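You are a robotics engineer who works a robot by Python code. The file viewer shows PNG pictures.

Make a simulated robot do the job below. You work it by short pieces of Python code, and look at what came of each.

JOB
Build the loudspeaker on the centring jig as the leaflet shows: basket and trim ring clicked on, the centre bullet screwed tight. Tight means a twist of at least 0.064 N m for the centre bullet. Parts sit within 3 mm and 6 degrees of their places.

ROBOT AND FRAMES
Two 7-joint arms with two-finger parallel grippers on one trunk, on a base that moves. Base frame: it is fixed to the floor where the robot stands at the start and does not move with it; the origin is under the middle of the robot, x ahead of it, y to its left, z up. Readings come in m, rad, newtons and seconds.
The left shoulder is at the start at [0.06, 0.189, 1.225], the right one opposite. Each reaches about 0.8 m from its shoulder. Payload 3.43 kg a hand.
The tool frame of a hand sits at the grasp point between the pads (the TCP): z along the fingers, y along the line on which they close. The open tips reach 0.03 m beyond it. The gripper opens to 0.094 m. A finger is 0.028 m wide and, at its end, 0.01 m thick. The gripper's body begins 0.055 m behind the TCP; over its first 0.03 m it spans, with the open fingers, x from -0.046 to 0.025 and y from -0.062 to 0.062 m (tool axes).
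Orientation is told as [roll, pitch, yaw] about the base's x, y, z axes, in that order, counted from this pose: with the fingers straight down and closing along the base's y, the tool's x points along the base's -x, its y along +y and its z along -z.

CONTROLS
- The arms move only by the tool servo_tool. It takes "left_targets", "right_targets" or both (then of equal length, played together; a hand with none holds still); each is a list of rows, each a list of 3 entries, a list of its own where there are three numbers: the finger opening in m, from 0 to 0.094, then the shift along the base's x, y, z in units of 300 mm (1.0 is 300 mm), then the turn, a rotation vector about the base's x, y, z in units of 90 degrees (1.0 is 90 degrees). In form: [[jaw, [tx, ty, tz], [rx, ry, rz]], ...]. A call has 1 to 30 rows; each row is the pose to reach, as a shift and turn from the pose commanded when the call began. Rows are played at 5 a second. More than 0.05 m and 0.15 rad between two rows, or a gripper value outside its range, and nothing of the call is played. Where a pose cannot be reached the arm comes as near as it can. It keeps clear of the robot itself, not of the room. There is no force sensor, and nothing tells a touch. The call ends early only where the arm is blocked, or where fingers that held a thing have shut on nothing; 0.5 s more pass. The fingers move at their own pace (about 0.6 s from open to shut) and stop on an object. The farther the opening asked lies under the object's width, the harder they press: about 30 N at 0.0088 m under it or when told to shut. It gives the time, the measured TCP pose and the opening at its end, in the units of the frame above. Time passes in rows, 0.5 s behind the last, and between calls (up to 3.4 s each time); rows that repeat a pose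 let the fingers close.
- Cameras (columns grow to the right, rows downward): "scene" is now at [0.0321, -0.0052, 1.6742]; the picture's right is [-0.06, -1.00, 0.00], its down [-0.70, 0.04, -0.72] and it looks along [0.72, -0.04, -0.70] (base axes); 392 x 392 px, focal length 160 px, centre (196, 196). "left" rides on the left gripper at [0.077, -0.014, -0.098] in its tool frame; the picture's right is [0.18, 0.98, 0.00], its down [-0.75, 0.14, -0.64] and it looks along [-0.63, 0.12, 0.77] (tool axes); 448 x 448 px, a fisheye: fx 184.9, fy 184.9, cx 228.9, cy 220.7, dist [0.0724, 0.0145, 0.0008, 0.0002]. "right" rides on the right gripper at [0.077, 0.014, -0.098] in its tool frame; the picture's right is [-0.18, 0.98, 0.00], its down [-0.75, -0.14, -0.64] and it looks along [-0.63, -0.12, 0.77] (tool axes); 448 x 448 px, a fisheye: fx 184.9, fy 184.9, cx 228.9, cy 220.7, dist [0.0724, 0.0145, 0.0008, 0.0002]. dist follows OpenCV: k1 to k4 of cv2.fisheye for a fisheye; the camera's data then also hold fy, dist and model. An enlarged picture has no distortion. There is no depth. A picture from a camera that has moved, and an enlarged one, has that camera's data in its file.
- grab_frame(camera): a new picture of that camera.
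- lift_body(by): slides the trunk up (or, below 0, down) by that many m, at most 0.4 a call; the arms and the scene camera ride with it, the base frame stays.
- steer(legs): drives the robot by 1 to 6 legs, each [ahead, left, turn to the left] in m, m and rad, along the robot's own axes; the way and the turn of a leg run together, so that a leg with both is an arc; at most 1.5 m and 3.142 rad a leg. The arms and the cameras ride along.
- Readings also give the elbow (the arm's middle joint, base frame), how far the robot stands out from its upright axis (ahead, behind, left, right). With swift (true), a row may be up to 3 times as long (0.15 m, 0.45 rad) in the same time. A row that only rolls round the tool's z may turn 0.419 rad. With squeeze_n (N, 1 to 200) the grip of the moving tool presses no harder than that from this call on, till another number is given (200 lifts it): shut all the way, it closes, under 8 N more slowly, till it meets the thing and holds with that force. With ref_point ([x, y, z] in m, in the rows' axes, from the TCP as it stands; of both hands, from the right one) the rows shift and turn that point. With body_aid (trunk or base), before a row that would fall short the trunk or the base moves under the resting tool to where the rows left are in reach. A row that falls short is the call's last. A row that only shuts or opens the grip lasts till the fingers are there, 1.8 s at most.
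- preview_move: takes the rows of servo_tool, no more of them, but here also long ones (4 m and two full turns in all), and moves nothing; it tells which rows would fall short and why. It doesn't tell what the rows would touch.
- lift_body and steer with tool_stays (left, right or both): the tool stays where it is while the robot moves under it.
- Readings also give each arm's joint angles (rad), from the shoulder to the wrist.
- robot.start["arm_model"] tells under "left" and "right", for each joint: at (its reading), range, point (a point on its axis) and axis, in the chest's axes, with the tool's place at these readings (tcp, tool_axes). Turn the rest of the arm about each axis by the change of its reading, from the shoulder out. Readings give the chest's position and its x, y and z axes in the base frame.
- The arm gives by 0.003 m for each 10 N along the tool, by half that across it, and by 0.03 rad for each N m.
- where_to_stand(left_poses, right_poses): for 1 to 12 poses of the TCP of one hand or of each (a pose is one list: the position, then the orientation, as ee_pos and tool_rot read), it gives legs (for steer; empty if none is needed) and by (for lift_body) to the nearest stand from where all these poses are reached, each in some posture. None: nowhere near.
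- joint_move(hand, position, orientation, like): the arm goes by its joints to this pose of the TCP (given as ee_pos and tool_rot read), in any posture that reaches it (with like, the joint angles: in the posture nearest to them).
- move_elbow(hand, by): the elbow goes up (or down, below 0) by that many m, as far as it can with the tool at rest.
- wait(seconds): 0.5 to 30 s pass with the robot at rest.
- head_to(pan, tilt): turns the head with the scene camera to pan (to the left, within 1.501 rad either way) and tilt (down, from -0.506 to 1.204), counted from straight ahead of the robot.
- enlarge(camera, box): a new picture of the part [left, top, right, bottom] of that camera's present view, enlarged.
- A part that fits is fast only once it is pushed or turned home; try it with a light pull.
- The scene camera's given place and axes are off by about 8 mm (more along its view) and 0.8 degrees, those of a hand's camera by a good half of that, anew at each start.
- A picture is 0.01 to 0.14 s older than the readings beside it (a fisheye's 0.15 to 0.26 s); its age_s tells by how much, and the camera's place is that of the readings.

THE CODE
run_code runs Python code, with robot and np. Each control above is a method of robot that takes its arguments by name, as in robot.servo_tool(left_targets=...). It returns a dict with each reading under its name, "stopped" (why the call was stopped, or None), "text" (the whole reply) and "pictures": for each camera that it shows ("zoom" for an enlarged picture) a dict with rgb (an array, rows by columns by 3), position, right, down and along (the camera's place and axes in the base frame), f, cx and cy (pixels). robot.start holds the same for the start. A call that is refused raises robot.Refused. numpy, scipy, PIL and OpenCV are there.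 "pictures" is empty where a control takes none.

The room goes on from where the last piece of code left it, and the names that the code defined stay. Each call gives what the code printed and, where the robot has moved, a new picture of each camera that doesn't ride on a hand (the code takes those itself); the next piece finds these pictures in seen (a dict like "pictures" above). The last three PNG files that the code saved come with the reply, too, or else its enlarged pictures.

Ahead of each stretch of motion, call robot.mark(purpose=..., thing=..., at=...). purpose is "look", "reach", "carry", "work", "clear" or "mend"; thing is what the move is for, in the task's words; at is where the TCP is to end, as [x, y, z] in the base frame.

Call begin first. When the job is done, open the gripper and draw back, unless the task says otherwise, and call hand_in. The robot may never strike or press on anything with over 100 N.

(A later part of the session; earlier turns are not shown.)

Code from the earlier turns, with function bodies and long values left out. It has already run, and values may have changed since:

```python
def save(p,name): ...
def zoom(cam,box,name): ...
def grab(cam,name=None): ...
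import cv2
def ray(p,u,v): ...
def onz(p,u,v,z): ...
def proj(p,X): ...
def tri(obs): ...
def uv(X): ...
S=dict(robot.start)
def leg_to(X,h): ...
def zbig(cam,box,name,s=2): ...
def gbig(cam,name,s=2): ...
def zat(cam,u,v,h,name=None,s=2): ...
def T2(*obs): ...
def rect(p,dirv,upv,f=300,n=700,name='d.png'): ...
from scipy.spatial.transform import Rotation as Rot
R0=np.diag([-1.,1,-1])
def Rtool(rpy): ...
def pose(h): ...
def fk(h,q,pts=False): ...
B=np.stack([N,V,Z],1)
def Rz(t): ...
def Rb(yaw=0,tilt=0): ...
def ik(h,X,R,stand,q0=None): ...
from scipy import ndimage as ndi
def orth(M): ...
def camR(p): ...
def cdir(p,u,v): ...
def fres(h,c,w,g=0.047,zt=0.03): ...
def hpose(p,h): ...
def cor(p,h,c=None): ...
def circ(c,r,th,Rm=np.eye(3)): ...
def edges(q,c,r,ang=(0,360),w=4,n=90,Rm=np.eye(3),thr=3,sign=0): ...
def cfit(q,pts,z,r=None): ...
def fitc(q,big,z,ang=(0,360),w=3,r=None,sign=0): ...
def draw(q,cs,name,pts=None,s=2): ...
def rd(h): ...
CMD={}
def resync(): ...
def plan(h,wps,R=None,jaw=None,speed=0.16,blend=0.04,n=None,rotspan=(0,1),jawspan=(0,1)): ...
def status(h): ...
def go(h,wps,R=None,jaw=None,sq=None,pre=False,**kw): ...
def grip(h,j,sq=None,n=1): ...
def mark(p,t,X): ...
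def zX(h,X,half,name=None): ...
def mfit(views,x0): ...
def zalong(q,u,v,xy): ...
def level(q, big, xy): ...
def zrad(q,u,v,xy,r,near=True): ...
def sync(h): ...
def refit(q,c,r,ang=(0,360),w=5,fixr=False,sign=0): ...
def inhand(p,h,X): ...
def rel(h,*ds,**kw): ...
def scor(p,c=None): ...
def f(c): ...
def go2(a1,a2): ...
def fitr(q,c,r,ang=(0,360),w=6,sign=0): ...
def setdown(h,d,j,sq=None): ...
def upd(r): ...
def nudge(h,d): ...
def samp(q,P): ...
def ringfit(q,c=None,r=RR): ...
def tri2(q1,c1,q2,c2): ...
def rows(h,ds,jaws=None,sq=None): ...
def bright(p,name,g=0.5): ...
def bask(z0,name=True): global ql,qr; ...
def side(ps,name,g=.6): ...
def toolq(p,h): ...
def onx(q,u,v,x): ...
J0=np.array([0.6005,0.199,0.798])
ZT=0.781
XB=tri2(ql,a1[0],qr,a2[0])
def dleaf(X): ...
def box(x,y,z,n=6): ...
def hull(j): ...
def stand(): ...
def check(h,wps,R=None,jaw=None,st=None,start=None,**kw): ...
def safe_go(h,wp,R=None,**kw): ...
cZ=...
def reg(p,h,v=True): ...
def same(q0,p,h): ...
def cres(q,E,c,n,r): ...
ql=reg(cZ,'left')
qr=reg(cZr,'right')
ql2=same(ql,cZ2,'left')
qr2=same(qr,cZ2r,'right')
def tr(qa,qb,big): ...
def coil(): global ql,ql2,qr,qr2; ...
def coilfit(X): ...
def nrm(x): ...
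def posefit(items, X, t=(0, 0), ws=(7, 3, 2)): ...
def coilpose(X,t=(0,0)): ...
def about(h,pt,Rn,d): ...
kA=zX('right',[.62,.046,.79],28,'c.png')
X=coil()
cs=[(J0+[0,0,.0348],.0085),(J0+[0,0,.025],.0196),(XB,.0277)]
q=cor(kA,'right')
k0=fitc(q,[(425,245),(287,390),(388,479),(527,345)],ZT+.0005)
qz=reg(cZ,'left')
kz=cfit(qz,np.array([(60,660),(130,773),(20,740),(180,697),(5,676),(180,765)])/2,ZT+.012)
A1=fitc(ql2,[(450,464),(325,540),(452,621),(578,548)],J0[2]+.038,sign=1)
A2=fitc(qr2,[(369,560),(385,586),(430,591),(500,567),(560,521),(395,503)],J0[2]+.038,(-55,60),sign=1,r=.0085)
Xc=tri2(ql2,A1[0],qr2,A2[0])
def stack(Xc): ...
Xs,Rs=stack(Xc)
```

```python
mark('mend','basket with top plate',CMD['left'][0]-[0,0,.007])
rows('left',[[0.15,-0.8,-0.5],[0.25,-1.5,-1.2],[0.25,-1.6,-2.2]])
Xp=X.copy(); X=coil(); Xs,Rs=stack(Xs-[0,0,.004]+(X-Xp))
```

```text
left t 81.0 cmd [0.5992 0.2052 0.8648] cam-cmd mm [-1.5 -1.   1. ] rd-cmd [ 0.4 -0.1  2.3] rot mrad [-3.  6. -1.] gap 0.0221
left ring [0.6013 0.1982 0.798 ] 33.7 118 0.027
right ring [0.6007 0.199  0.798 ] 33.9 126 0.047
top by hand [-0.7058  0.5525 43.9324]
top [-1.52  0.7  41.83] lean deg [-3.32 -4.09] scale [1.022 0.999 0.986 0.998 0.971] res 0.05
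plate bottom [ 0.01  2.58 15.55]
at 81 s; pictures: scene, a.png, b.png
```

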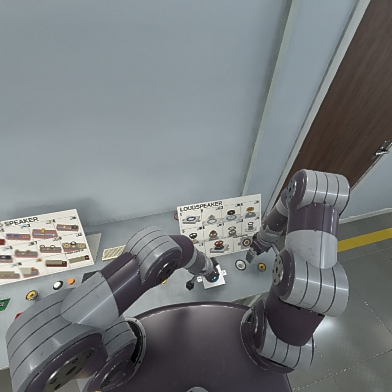

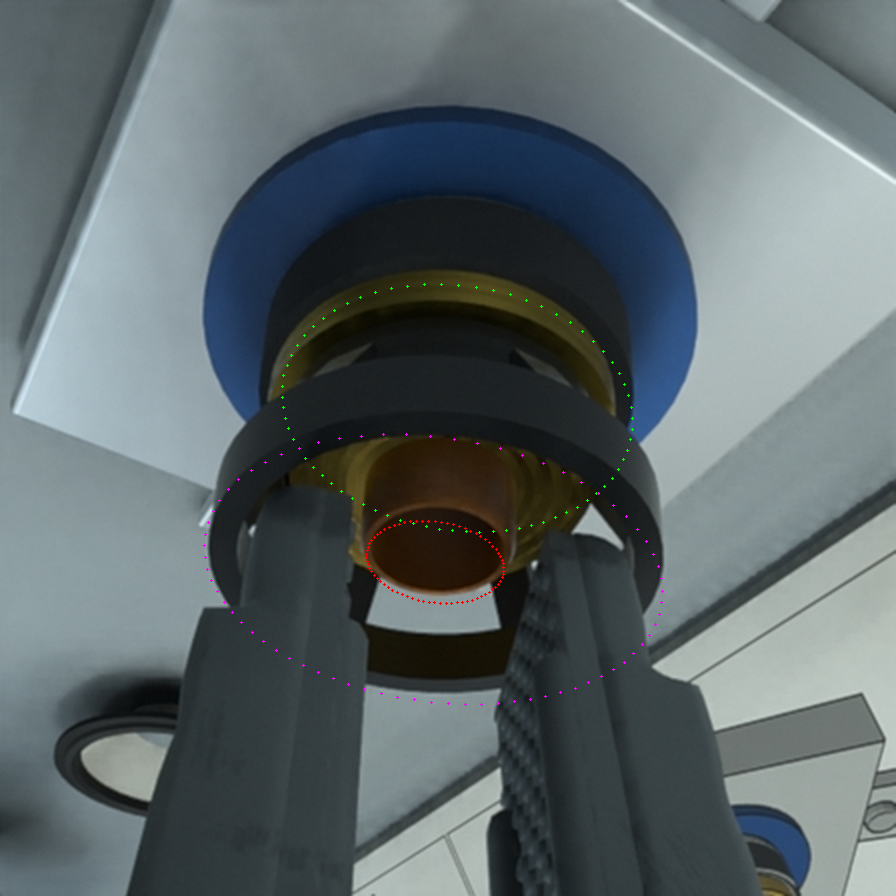

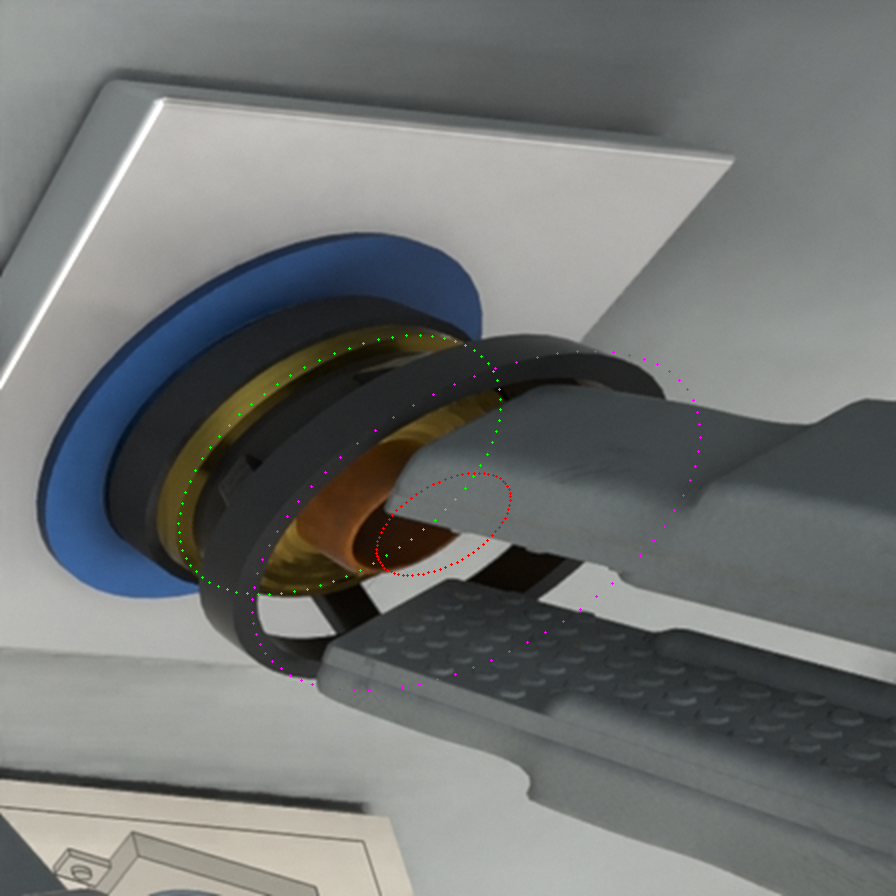

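```python
Xs,Rs=stack(XB-[0,0,.004])
```

```text
top [-0.72  0.16 39.03] lean deg [ 0.08 -0.61] scale [1.    1.06  1.003 1.031 1.015] res 0.047
plate bottom [-0.76  0.45 12.63]
at 81 s; pictures: a.png, b.png
```

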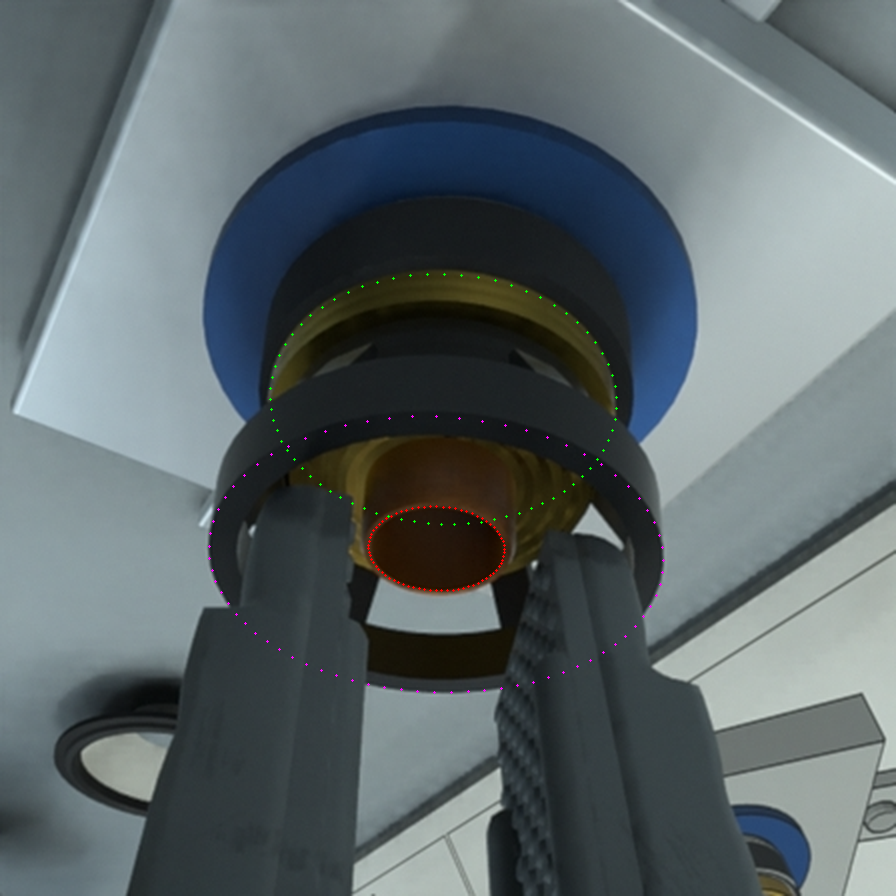

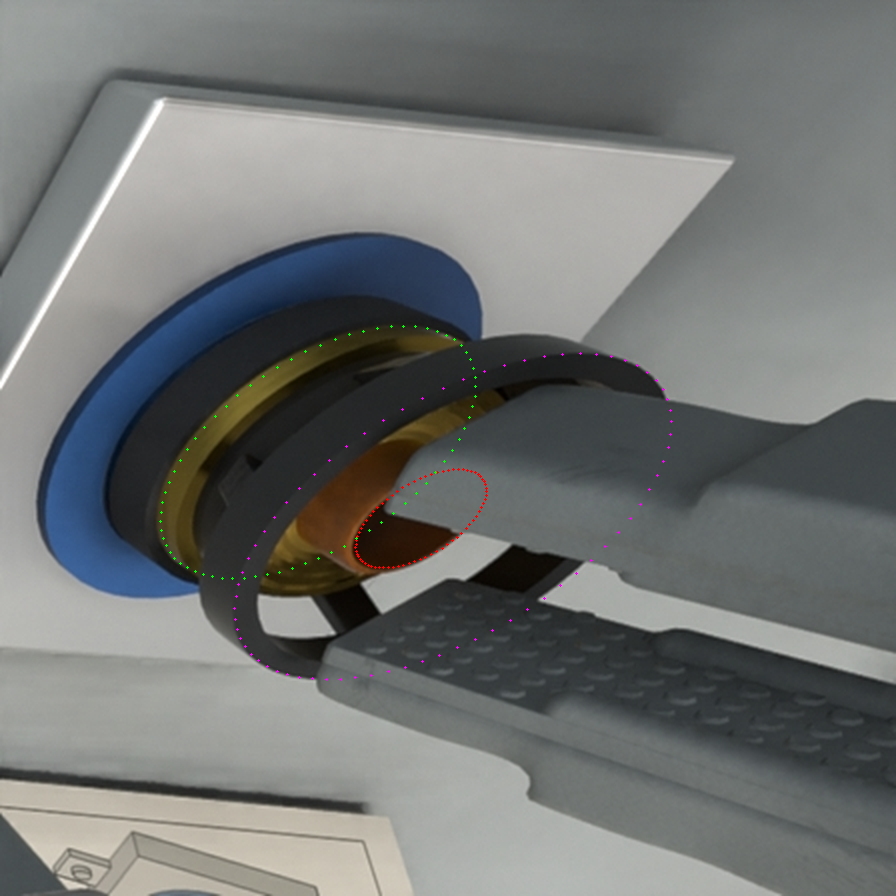

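```python
mark('reach','cone',[0.614,0.045,0.821])
go2(dict(wps=[CMD['left'][0]+[0,0,0.03],CMD['left'][0]+[0.005,0.03,0.065]],blend=0.015,speed=0.08),dict(wps=[[0.613,0.04,0.875],[0.614,0.045,0.843]],R=Rb(10),jaw=0.07,speed=0.1))
kB=zX('right',[.614,.045,.79],48,'a.png'); jb=zX('right',J0+[0,0,.025],40,'b.png')
def rpy(Rb_): return [float(x) for x in Rot.from_matrix(B@Rb_@R0.T).as_euler('xyz')]
PK=np.array([0.68,0.43,0.93]); qn,e,_=ik('left',PK,Rb(-45),stand()); print(qn,e,S['left_joint angles'])
st=stand()
for t in np.linspace(0,1,9):
    x,r=fk('left',(1-t)*np.array(S['left_joint angles'])+t*qn); Rc_=Rz(np.radians(st[3])); x=Rc_@x+st[:3]; r=Rc_@r; Hh=x+hull(.03)@r.T; print(x,r[:,2],round(dleaf(Hh).min(),3),Hh[:,2].min().round(3))
```

```text
left t 82.6 cmd [0.6042 0.2352 0.9298] cam-cmd mm [-1.  -1.5 -0.1] rd-cmd [-0.7  0.6 -1.5] rot mrad [-3.  6. -1.] gap 0.0221
right t 82.6 cmd [0.614 0.045 0.843] cam-cmd mm [ 1.8  1.4 -1.2] rd-cmd [ 0.3  1.  -1.7] rot mrad [-1.  1.  2.] gap 0.0695
[-0.148   0.2754  0.4906  2.0803  0.0012  0.297  -0.4707] 4.3119989820604023e-07 [-0.744, -0.017, 0.96, 1.868, 2.171, 0.106, -2.471]
[0.6014 0.2369 0.9309] [ 0.1648 -0.3535 -0.9208] 0.107 0.897
[0.6157 0.2484 0.9327] [ 0.1498 -0.3476 -0.9256] 0.095 0.899
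[0.628  0.2633 0.9334] [ 0.1279 -0.3324 -0.9344] 0.084 0.9
[0.6385 0.282  0.9332] [ 0.1017 -0.306  -0.9466] 0.075 0.899
[0.6476 0.3045 0.9324] [ 0.0737 -0.2676 -0.9607] 0.067 0.898
[0.6559 0.3309 0.9312] [ 0.0468 -0.2167 -0.9751] 0.063 0.897
[0.6638 0.3609 0.9302] [ 0.0239 -0.154  -0.9878] 0.074 0.896
[0.6717 0.3941 0.9296] [ 0.0075 -0.081  -0.9967] 0.097 0.897
[0.68 0.43 0.93] [ 0.  0. -1.] 0.115 0.9
at 83 s; pictures: scene, a.png, b.png
```

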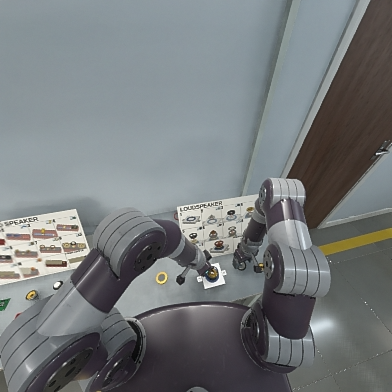

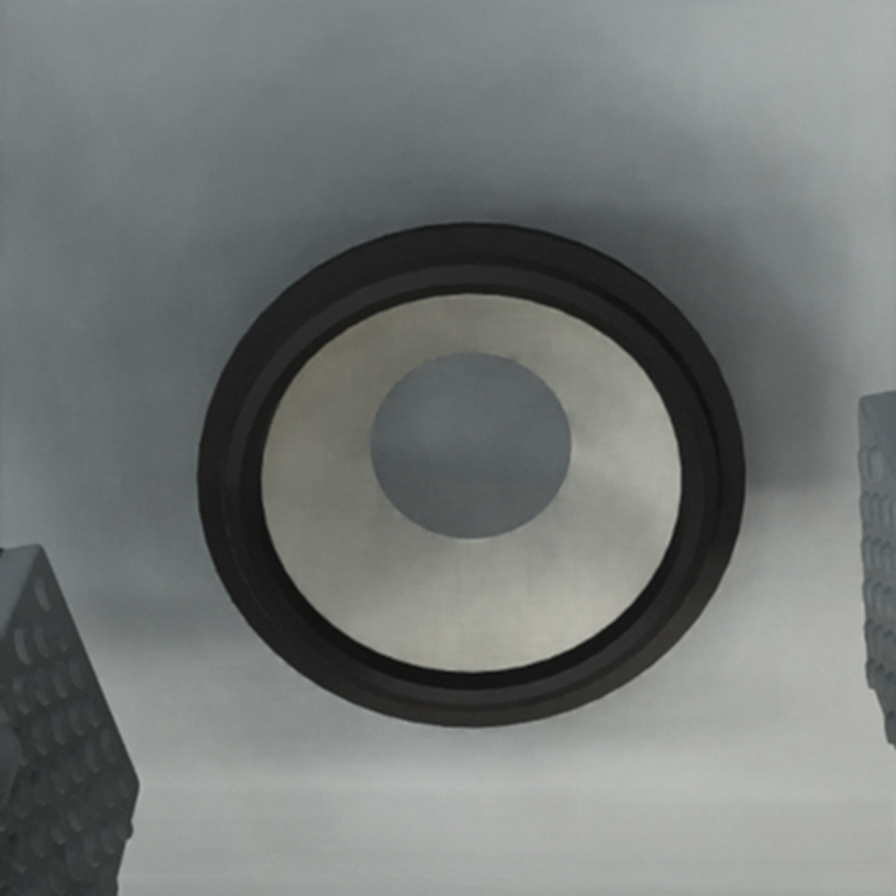

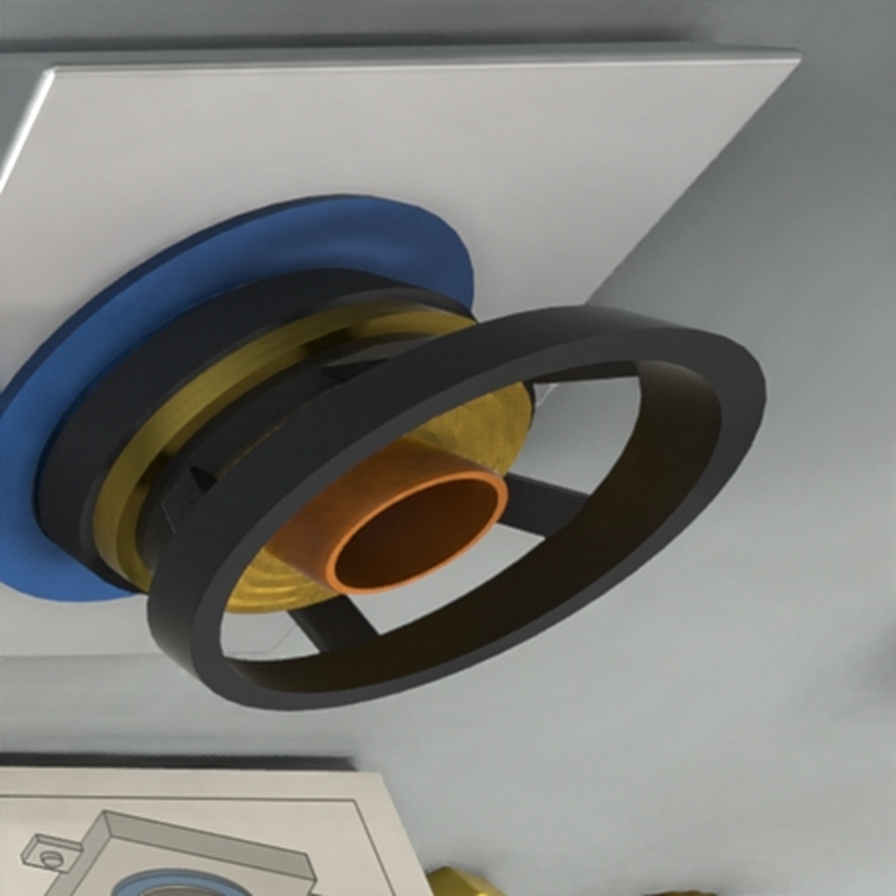

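```python
mark('clear','voice coil with spider',PK)
r=upd(robot.joint_move(hand='left',position=[float(x) for x in B@PK],orientation=rpy(Rb(-45)),like=[float(x) for x in qn])); CMD['left']=(PK,Rb(-45)); status('left'); print(S['left_joint angles']); status('right')
kB=zX('right',[.614,.045,.79],48); q=cor(kB,'right'); qA=cor(kA,'right')
c1=refit(q,[.614,.045,.7923],.0209,w=14,sign=-1); c0=refit(qA,[.6137,.0451,.7923],.0209,w=4,sign=-1); print(c1[:3],c0[:3])
kL=zX('left',[.614,.045,.79],16,'a.png'); qL=cor(kL,'left'); r2=refit(qL,[.614,.045,.794],.0272,(-190,-10),w=16,sign=1); r1=refit(q,c1[0]+[0,0,.0017],.0272,(-90,100),w=8,sign=1); print(r1[:3],r2[:3]); print(tri([(q,*proj(q,r1[0])),(qL,*proj(qL,r2[0]))]))
draw(qL,[r2[:2]],'a.png'); jL=zX('left',J0+[0,0,.025],24,'b.png')
```

```text
left t 85.3 cmd [0.68 0.43 0.93] cam-cmd mm [ 0.9 -1.4  0.9] rd-cmd [0.5 0.8 2. ] rot mrad [ 1.  2. -2.] gap 0.0221
[-0.148, 0.23, 0.536, 2.065, 0.0, 0.311, -0.466]
right t 85.3 cmd [0.614 0.045 0.843] cam-cmd mm [ 1.3  1.5 -0.7] rd-cmd [-0.2  1.2 -1.2] rot mrad [-2.  1.  2.] gap 0.0695
(array([0.6147, 0.0469, 0.7923]), np.float64(0.020818180332645382), 0.06647314248493276) (array([0.6137, 0.0451, 0.7923]), np.float64(0.020866695744154878), 0.07601782250996926)
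(array([0.6146, 0.0469, 0.794 ]), np.float64(0.027020089493196), 0.016079827308687275) (array([0.6155, 0.0489, 0.794 ]), np.float64(0.027020883260093373), 0.029857159326544466)
(array([0.6154, 0.0469, 0.7928]), [0.0001, 0.0001])
at 85 s; pictures: scene, a.png, b.png
```

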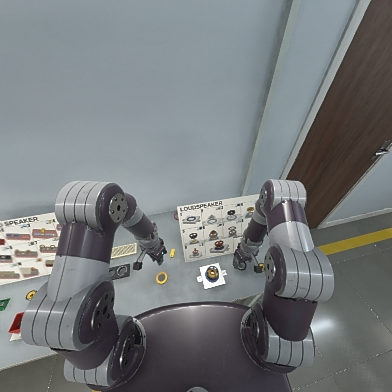

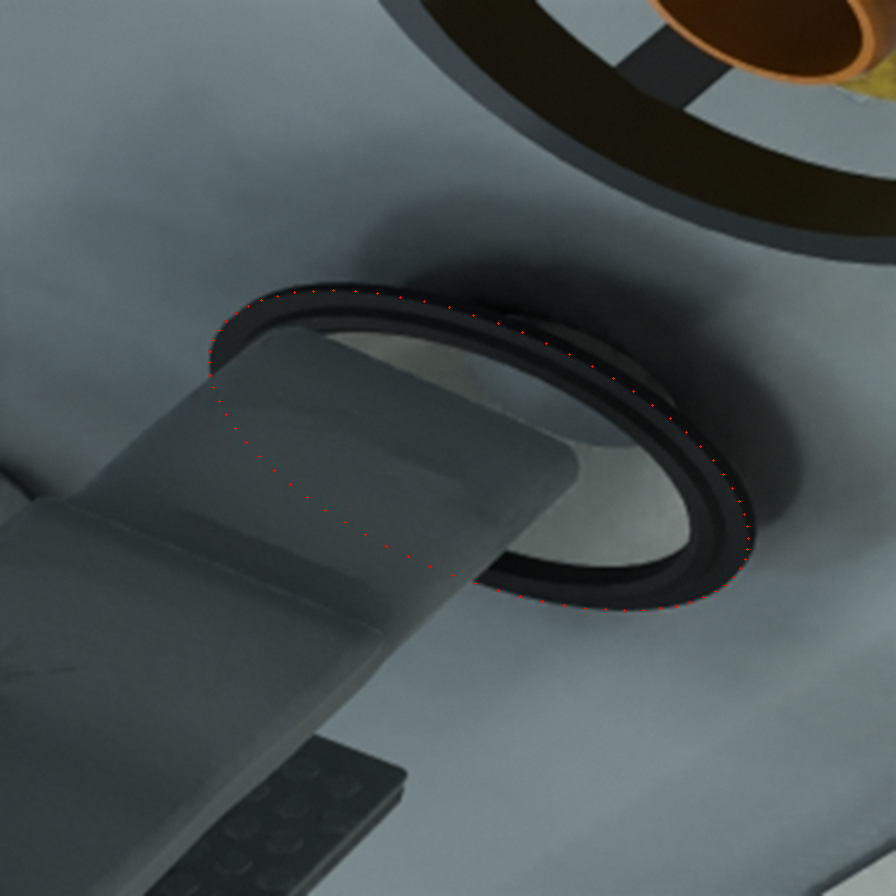

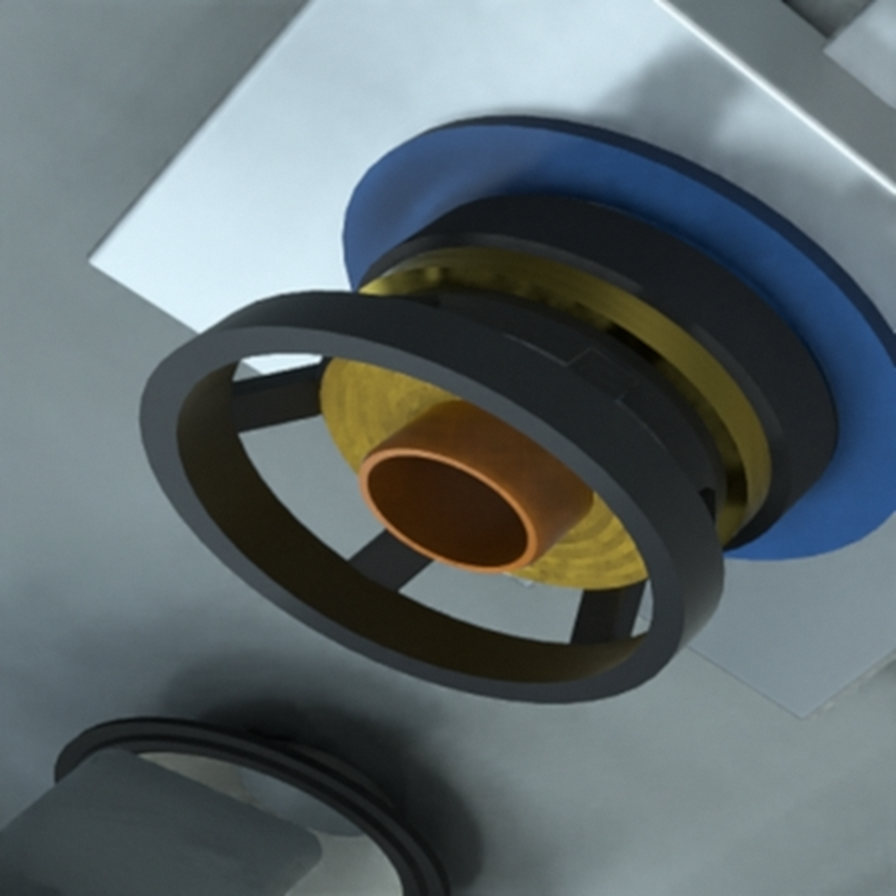

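```python
mark('reach','cone',[0.614,0.045,0.82])
rel('right',[-0.2,0.4,-23],jaw=0.063,speed=0.04)
kC=zX('right',[.615,.047,.79],56); q=cor(kC,'right'); Xk=fitr(q,[.615,.047,.793],.0272,[(-40,60)],w=10,sign=1); print(Xk,inhand(kC,'right',Xk[0]))
hz=inhand(kC,'right',Xk[0])
if 0.0235<hz[2]<0.0275: grip('right',0.0,sq=8)
kC=zX('right',[.615,.047,.79],56,'a.png'); kL=zX('left',[.614,.045,.79],16,'b.png')
q=cor(kC,'right'); Xk=fitr(q,[.615,.047,.793],.0272,[(-40,60)],w=10,sign=1); print(Xk,inhand(kC,'right',Xk[0]))
```

```text
right t 86.1 cmd [0.6138 0.0454 0.82  ] cam-cmd mm [ 0.5 -1.1 -1.9] rd-cmd [-0.5 -0.4 -2. ] rot mrad [-2.  3.  3.] gap 0.0644
(array([0.5595, 0.0422, 0.8566]), 0.14774806451138545, 31) [ 0.0544  0.0076 -0.0384]
(array([0.5707, 0.0432, 0.8435]), 0.1726184592932764, 32) [ 0.0432  0.0065 -0.0253]
at 86 s; pictures: scene, a.png, b.png
```

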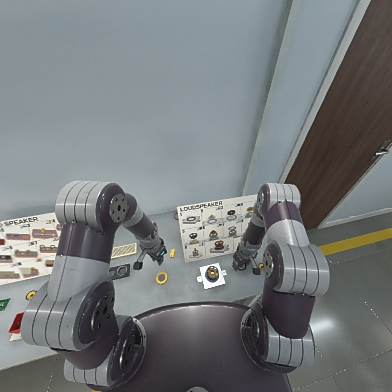

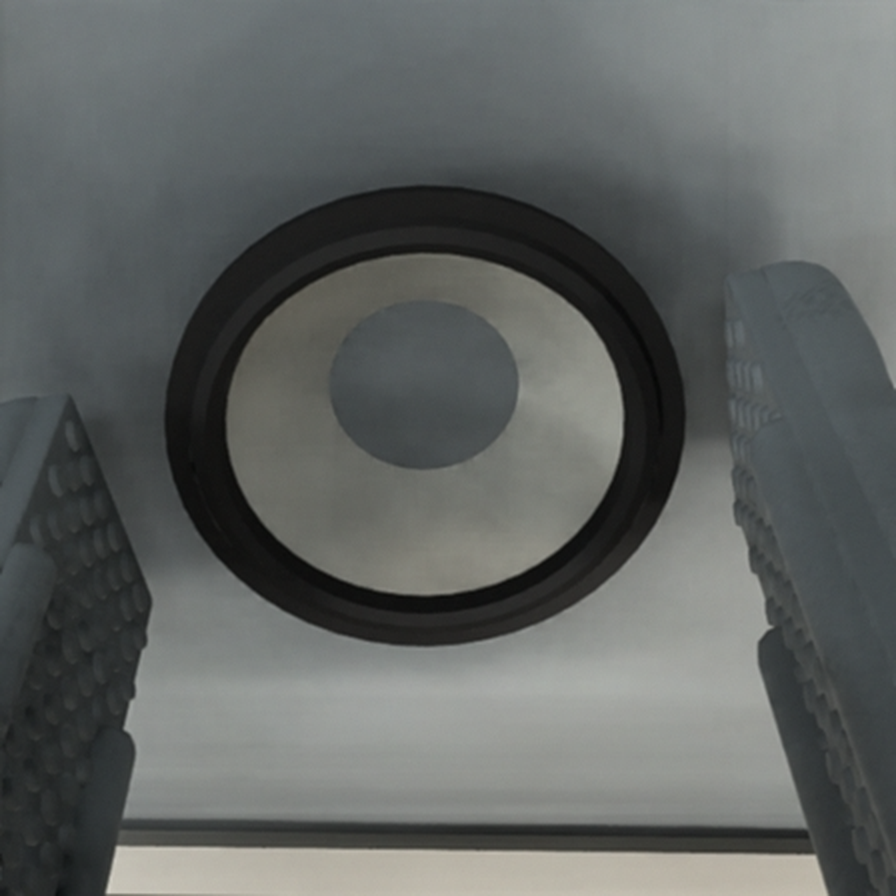

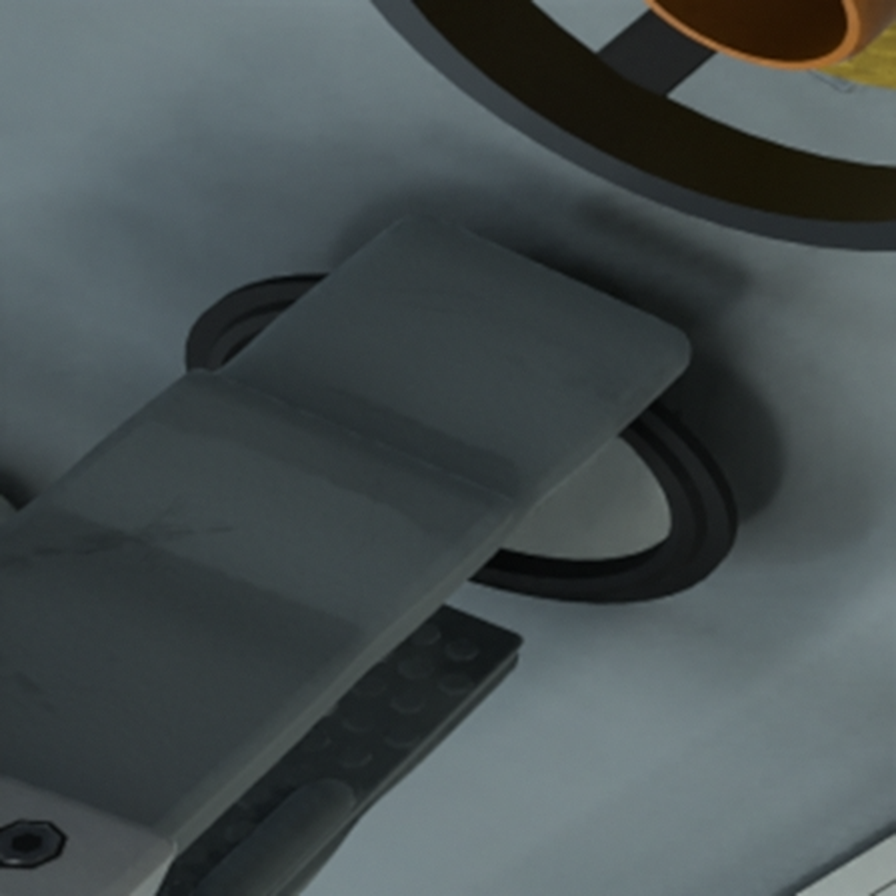

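```python
c=fitc(q,[(165,420),(685,415),(425,646),(425,188),(240,578),(610,578)],0.793,(-80,100),sign=1)
Xk=fitr(q,c[0],.0272,[(-80,100)],w=4,sign=1); hz=inhand(kC,'right',Xk[0]); print(Xk,hz)
if 0.0235<hz[2]<0.0278: grip('right',0.0,sq=8)
kC=zX('right',[.615,.045,.79],56,'a.png'); kL=zX('left',[.614,.045,.79],16,'b.png')
q=cor(kC,'right'); P,R=hpose(kC,'right'); Xk=fitr(q,P+R@hz,.0272,[(-40,60),(140,240)],w=8,sign=1); heldk=inhand(kC,'right',Xk[0]); print(Xk,heldk)
```

```text
(array([0.6134, 0.0454, 0.7882]), 0.01839620719521623, 90) [0.0006 0.0013 0.0299]
(array([0.6127, 0.0454, 0.7891]), 0.030949931126412686, 180) [0.0013 0.0014 0.0289]
at 86 s; pictures: a.png, b.png
```

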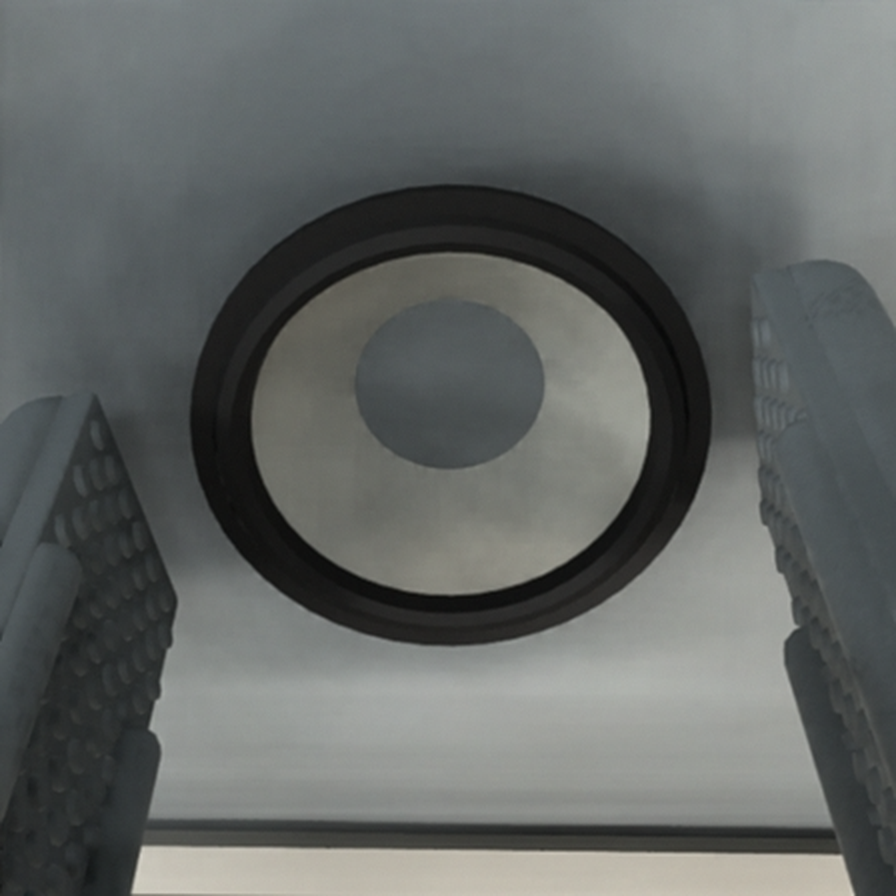

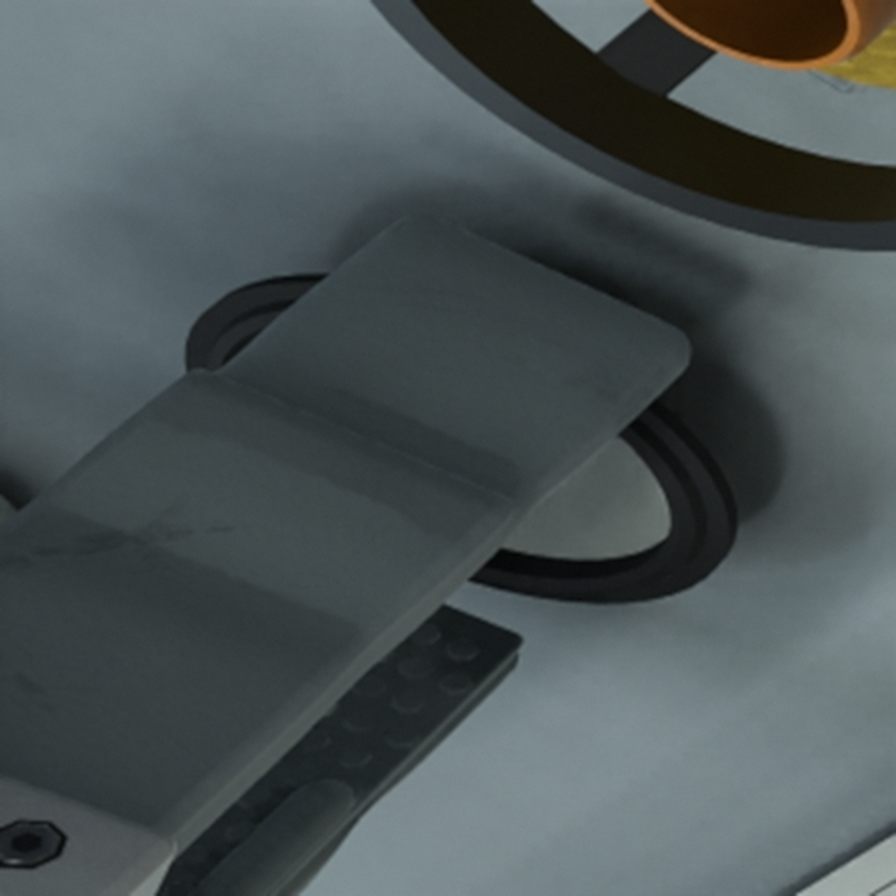

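```python
qL=cor(kL,'left'); tipc=P+R@np.array([0.0137,-0.0331,0.03]); print(2*proj(qL,tipc),2*proj(qL,P+R@np.array([-0.0137,-0.0331,0.03])))
o,d=ray(qL,523/2,643/2); w=tipc-o; qL['position']=o+w-(w@d)*d
r2=fitc(qL,[(186,360),(230,292),(310,282),(735,530),(700,587),(600,603),(480,585)],0.792,(-190,-110),sign=1,r=.027); print(r2[:3])
X,e=tri([(q,*proj(q,Xk[0])),(qL,*proj(qL,r2[0]))]); print(inhand(kC,'right',X),e)
c2=fitc(q,[(251,420),(650,420),(450,252),(450,595)],.7923,sign=-1); qB=cor(kB,'right')
k1=c1[1]/(qB['position'][2]-.7923); k2=c2[1]/(q['position'][2]-.7923); k0_=c0[1]/(qA['position'][2]-.7923)
for dz in (.023,.024): print(dz,'height of camera over paper',dz/(k2/k1-1))
print((qA['position'][2]-q['position'][2])/(k2/k0_-1),'cam over tcp',q['position'][2]-P[2])
```

```text
[301.413  493.4689] [555.5089 598.0858]
(array([0.5864, 0.0488, 0.792 ]), 0.027, 0.020095099459629256)
[0.0181 0.0072 0.0196] [0.0107, 0.0107]
0.023 height of camera over paper 0.15153570002192943
0.024 height of camera over paper 0.15812420871853508
0.13360614553416206 cam over tcp 0.09525445519273912
at 86 s; pictures: none, as the robot has not moved
```

```python
qL=cor(kL,'left'); tipc=P+R@np.array([-0.0137,-0.0331,0.03])
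o,d=ray(qL,523/2,643/2); w=tipc-o; qL['position']=o+w-(w@d)*d; print((qL['position']-o)*1000)
r2=fitc(qL,[(186,360),(230,292),(310,282),(735,530),(700,587),(600,603),(480,585)],0.792,(-95,-10),sign=1,r=.027); print(r2[:3])
X,e=tri([(q,*proj(q,Xk[0])),(qL,*proj(qL,r2[0]))]); print(inhand(kC,'right',X),e)
```

```text
[-1.1512  2.7547 -5.3981]
(array([0.6134, 0.0536, 0.792 ]), 0.027, 0.03265419724675367)
[0.0005 0.0013 0.0305] [0.0001, 0.0001]
at 86 s; pictures: none, as the robot has not moved
```

```python
rel('right',[-0.6,1.0,-4.0],n=2)
kC=zX('right',[.614,.045,.79],56); q=cor(kC,'right'); P,R=hpose(kC,'right'); Xk=fitr(q,P+R@np.array([0,.0003,.026]),.0272,[(-80,100)],w=10,sign=1); hz=inhand(kC,'right',Xk[0]); print(Xk,hz)
if 0.023<hz[2]<0.0275: grip('right',0.0,sq=8)
kC=zX('right',[.614,.045,.79],56,'a.png'); kL=zX('left',[.614,.045,.79],16,'b.png')
q=cor(kC,'right'); P,R=hpose(kC,'right'); Xk=fitr(q,P+R@hz,.0272,[(-45,65)],w=8,sign=1); heldk=inhand(kC,'right',Xk[0]); print(Xk,heldk)
```

```text
right t 87.0 cmd [0.6132 0.0464 0.816 ] cam-cmd mm [ 0.9  1.4 -1.6] rd-cmd [ 0.8 -0.5 -2.5] rot mrad [-2.  3.  4.] gap 0.0644
(array([0.6176, 0.0493, 0.7838]), 0.17312962975364957, 61) [-0.0038  0.0009  0.0306]
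(array([0.6086, 0.0494, 0.7942]), 0.22626279161892457, 71) [0.0051 0.0026 0.0202]
at 87 s; pictures: scene, a.png, b.png
```

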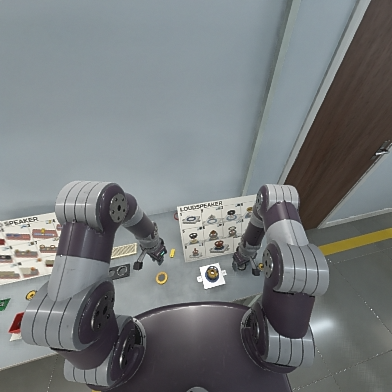

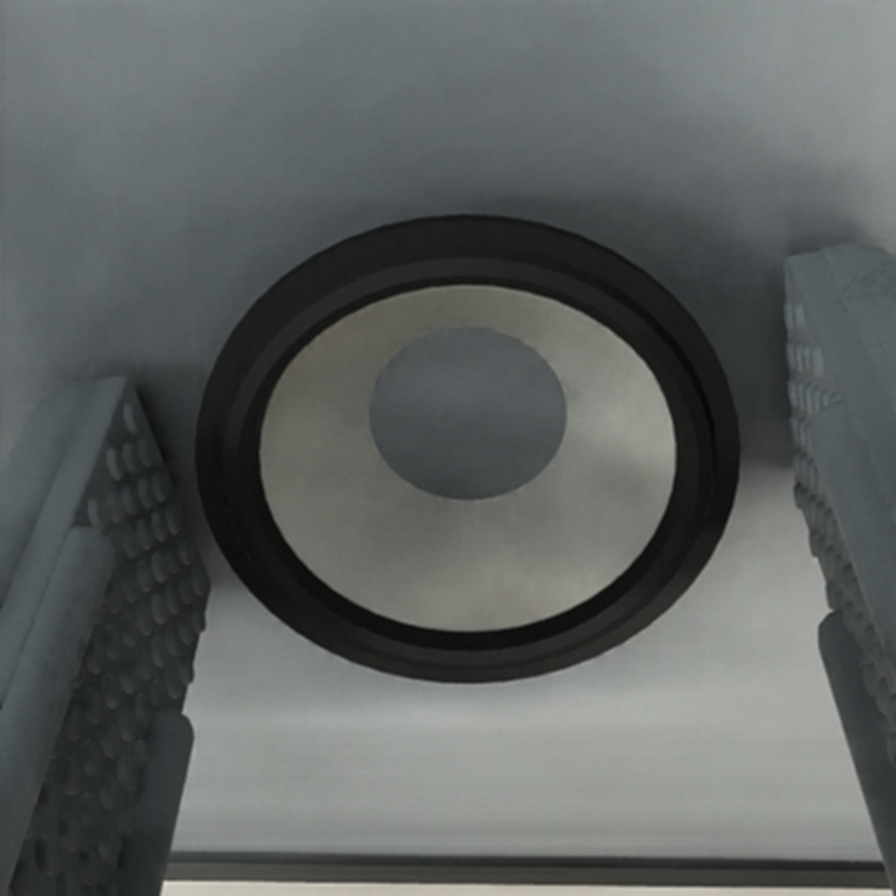

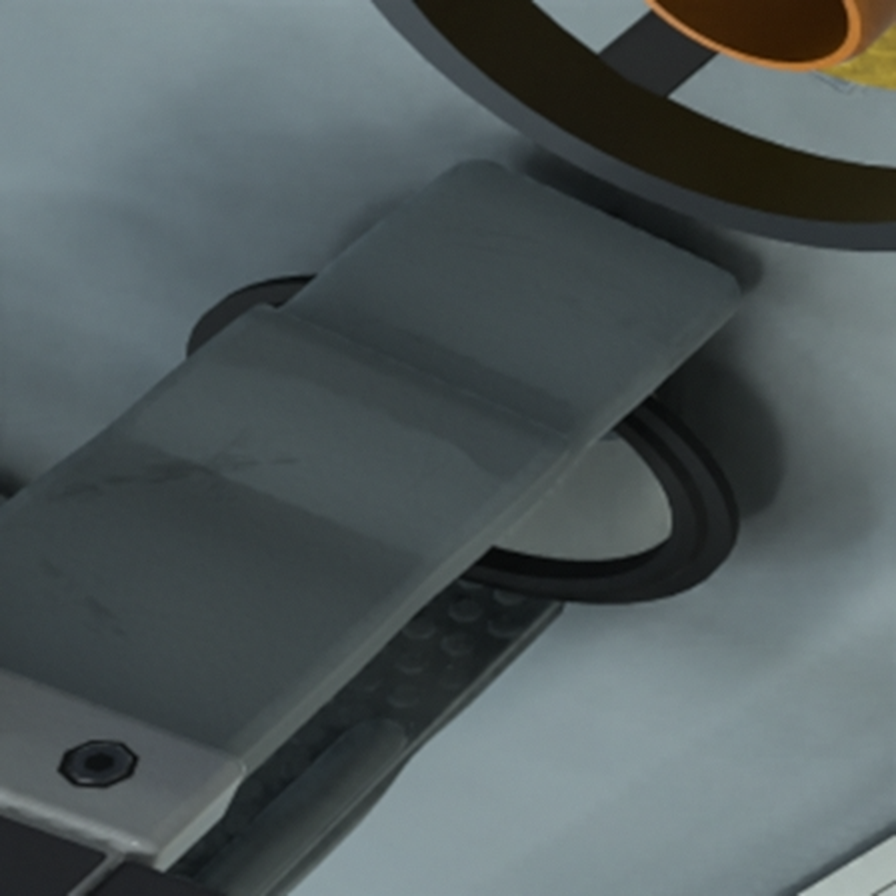

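```python
c=fitc(q,[(196,450),(740,450),(468,683),(468,217),(275,613),(660,614)],0.79,(-60,80),sign=1)
Xk=fitr(q,c[0],.0272,[(-60,80)],w=3,sign=1); hz=inhand(kC,'right',Xk[0]); print(Xk,hz)
c3=fitc(q,[(260,455),(677,455),(468,285),(468,632)],.79,sign=-1); o=q['position']; print(inhand(kC,'right',o+(c3[0]-o)*.0209/c3[1]))
print(S['text'])
```

```text
(array([0.6141, 0.0472, 0.7931]), 0.016929314230154646, 90) [ 0.0001 -0.0006  0.0213]
[ 0.     -0.0006  0.0229]
time: 87.0
left_ee_pos: [0.7991, -0.0979, 0.932]
left_tool_rot: [0.0, 0.001, -1.473]
left_finger_gap: 0.0221
left_joint angles: [-0.15, 0.23, 0.536, 2.065, -0.003, 0.311, -0.463]
left_elbow: [0.7368, 0.0031, 1.3838]
right_ee_pos: [0.5042, -0.3534, 0.8135]
right_tool_rot: [-0.002, 0.002, -0.509]
right_finger_gap: 0.0644
right_joint angles: [0.187, 0.562, 0.696, 1.855, -0.084, 0.026, -0.449]
right_elbow: [0.4814, -0.3156, 1.2893]
right joints allow a turn about the tool's z of: [6.283, -5.236]
trunk travel left (down, up): [-0.711, 0.279]
robot x, y, heading: [0.4617, 0.0671, -0.854]
stands out: [0.397, 0.26, 0.265, 0.297]
chest position: [0.464, 0.066, 1.1381]
chest axes: [[0.6558, -0.755, -0.0014], [0.755, 0.6558, 0.0003], [0.0007, -0.0012, 1.0]]
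head pan, tilt: [-0.061, 0.77]
at 87 s; pictures: none, as the robot has not moved
```

```python
def settle(): upd(robot.wait(seconds=0.5))
def conefit(h='right',X=None):
    P,R=hpose(grab(h),h); p=zX(h,P+R@np.array([0,0,.027]),56,'a.png'); q=cor(p,h)
    m=ndi.binary_fill_holes(ndi.gaussian_filter(p['rgb'].astype(float).mean(2),1)<52); lab,n=ndi.label(m); m=lab==lab[224,224]
    cn=max(cv2.findContours(m.astype(np.uint8),cv2.RETR_EXTERNAL,cv2.CHAIN_APPROX_NONE)[0],key=len)[::8,0]+.5
    c=cfit(q,cn,P[2]-.026); Xk=fitr(q,c[0],.0272,[(-45,65)],w=3,sign=1); hz=inhand(p,h,Xk[0]); print(Xk,hz); return hz
settle(); status('right'); hz=conefit()
```

```text
right t 87.5 cmd [0.6132 0.0464 0.816 ] cam-cmd mm [ 0.8  1.3 -1.6] rd-cmd [ 0.6 -0.6 -2.5] rot mrad [-2.  3.  4.] gap 0.0644
(array([ 0.8357, -0.0006,  0.5571]), 0.15080542573744307, 68) [-0.2105 -0.0865  0.2566]
at 87 s; pictures: scene, a.png
```

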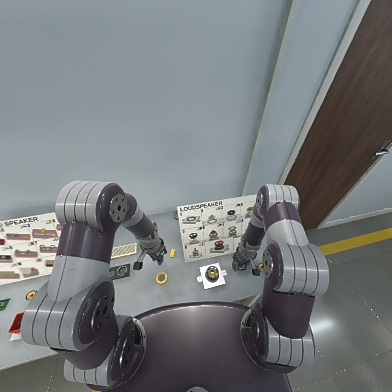

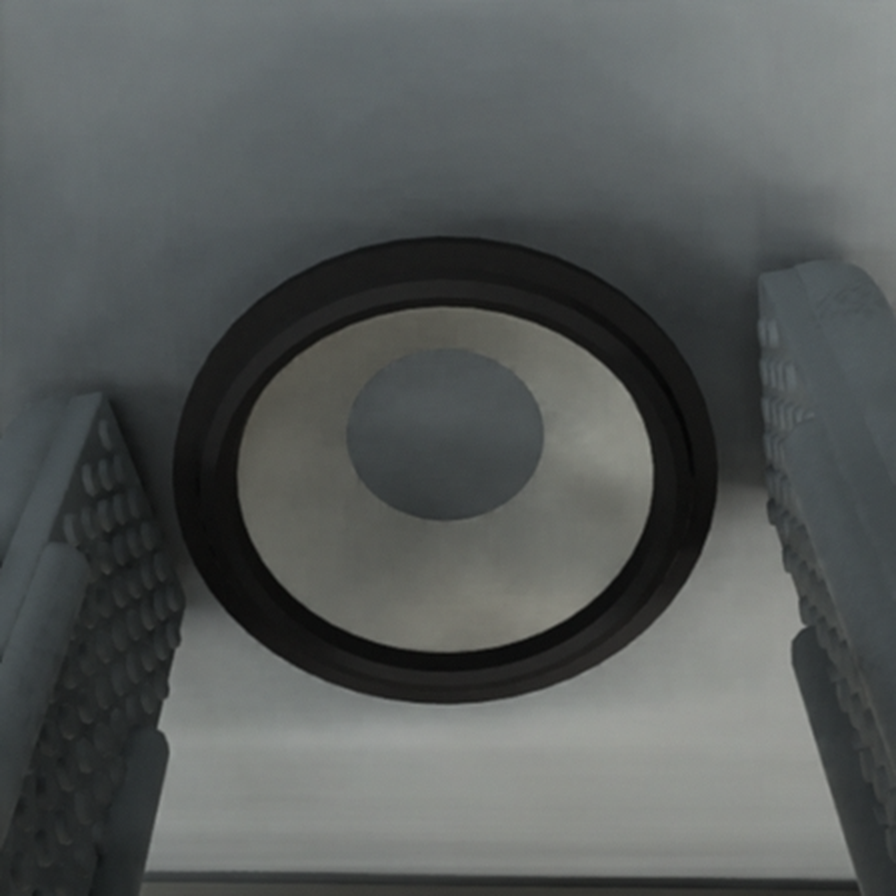

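```python
def conefit(h='right',name='a.png'):
    P,R=hpose(grab(h),h); p=zX(h,P+R@np.array([0,0,.027]),56,name); q=cor(p,h)
    g=ndi.gaussian_filter(p['rgb'].astype(float).mean(2),1); m=g>(g[224,224]+np.percentile(g,3))/2; lab,n=ndi.label(m); m=ndi.binary_fill_holes(lab==lab[224,224])
    cn=max(cv2.findContours(m.astype(np.uint8),cv2.RETR_EXTERNAL,cv2.CHAIN_APPROX_NONE)[0],key=len)[::8,0]+.5
    c=cfit(q,cn,P[2]-.026); Xk=fitr(q,c[0],.0209,w=6,sign=-1); hz=inhand(p,h,Xk[0])-[0,0,.0016]; print(Xk,hz); return hz
hz=conefit()
if abs(hz[2]-.0213)<.001:
    rows('right',[[0,-0.3,2.7],[0,-0.6,5.4],[0,-0.6,5.4]],jaws=[.063,.063,0.0],sq=8); settle()
    heldk=conefit(); kL=zX('left',[.614,.045,.79],16,'b.png')
```

```text
(array([0.6145, 0.0474, 0.7918]), 0.12240407041050859, 90) [-0.0005 -0.0004  0.021 ]
right t 89.2 cmd [0.6132 0.0458 0.8214] cam-cmd mm [ 0.8 -0.3 -1.3] rd-cmd [-0.3 -1.3 -1.8] rot mrad [-2.  1.  3.] gap 0.0538
(array([0.6144, 0.0453, 0.7925]), 0.11051416135510889, 90) [-0.0004 -0.0002  0.026 ]
at 90 s; pictures: scene, a.png, b.png
```

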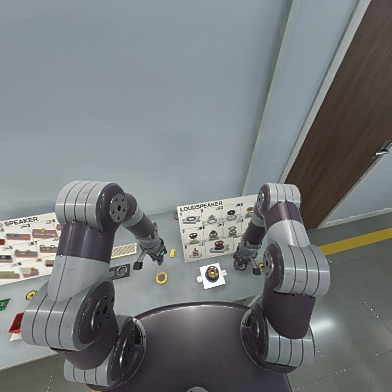

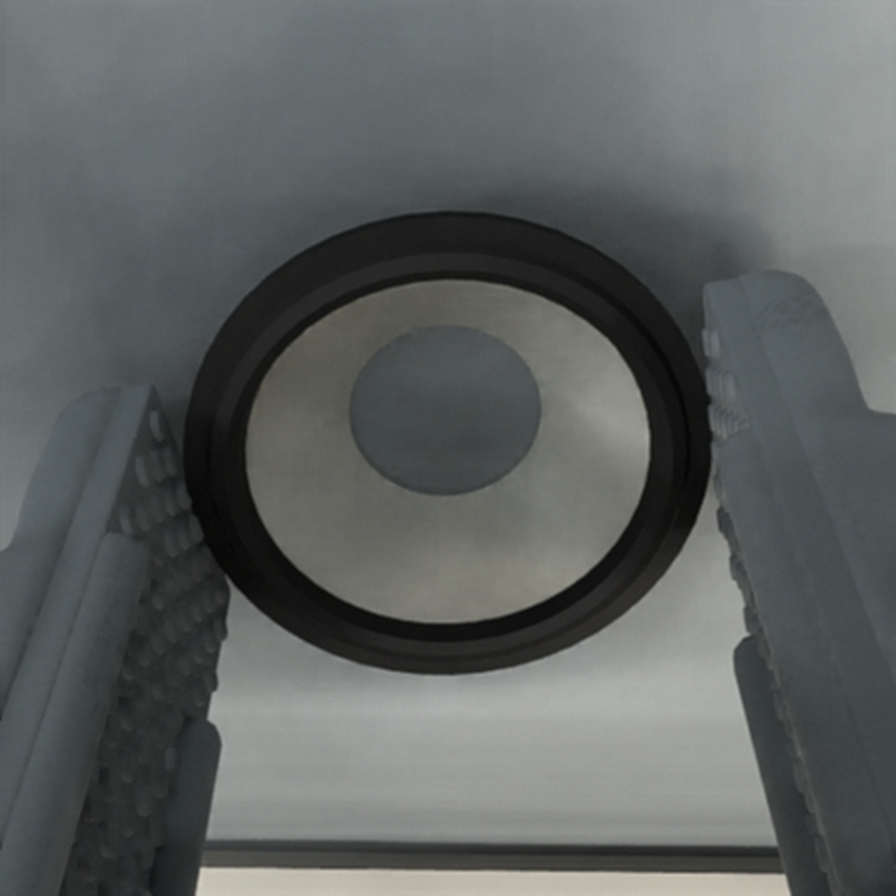

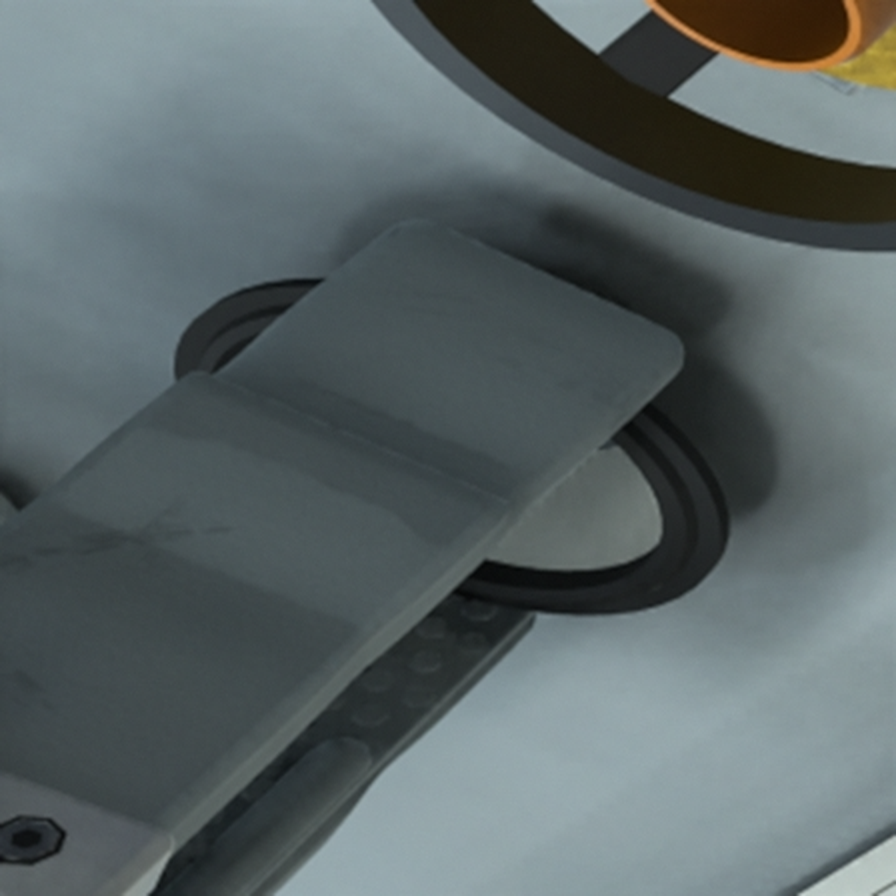

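```python
T=J0+[0,0.0005,0.078]
mark('carry','cone',T-[0,0,0.008])
P=CMD['right'][0]
if safe_go('right',[P+[0,0,0.045],[0.606,0.12,0.897],T*[1,1,0]+[0,0,0.897],T],Rb(35),blend=0.03,speed=0.11,rotspan=(0.15,0.85)):
    settle(); status('right'); kD=zX('right',J0+[0,0,.025],60,'a.png'); kDl=zX('left',J0+[0,0,.028],28,'b.png')
```

```text
rows 10 hand-leaf 0.058 arm-leaf 0.094 hand umax 0.679 arm umax 0.663 ikerr 0.0000
every row is in reach
right t 91.9 cmd [0.6005 0.1995 0.876 ] cam-cmd mm [ 0.4  0.3 -1.4] rd-cmd [ 0.5  0.7 -2. ] rot mrad [-2.  0. -2.] gap 0.054
right t 92.4 cmd [0.6005 0.1995 0.876 ] cam-cmd mm [ 0.5  0.4 -1.2] rd-cmd [ 0.6  0.9 -1.8] rot mrad [-1. -1. -3.] gap 0.054
at 92 s; pictures: scene, a.png, b.png
```

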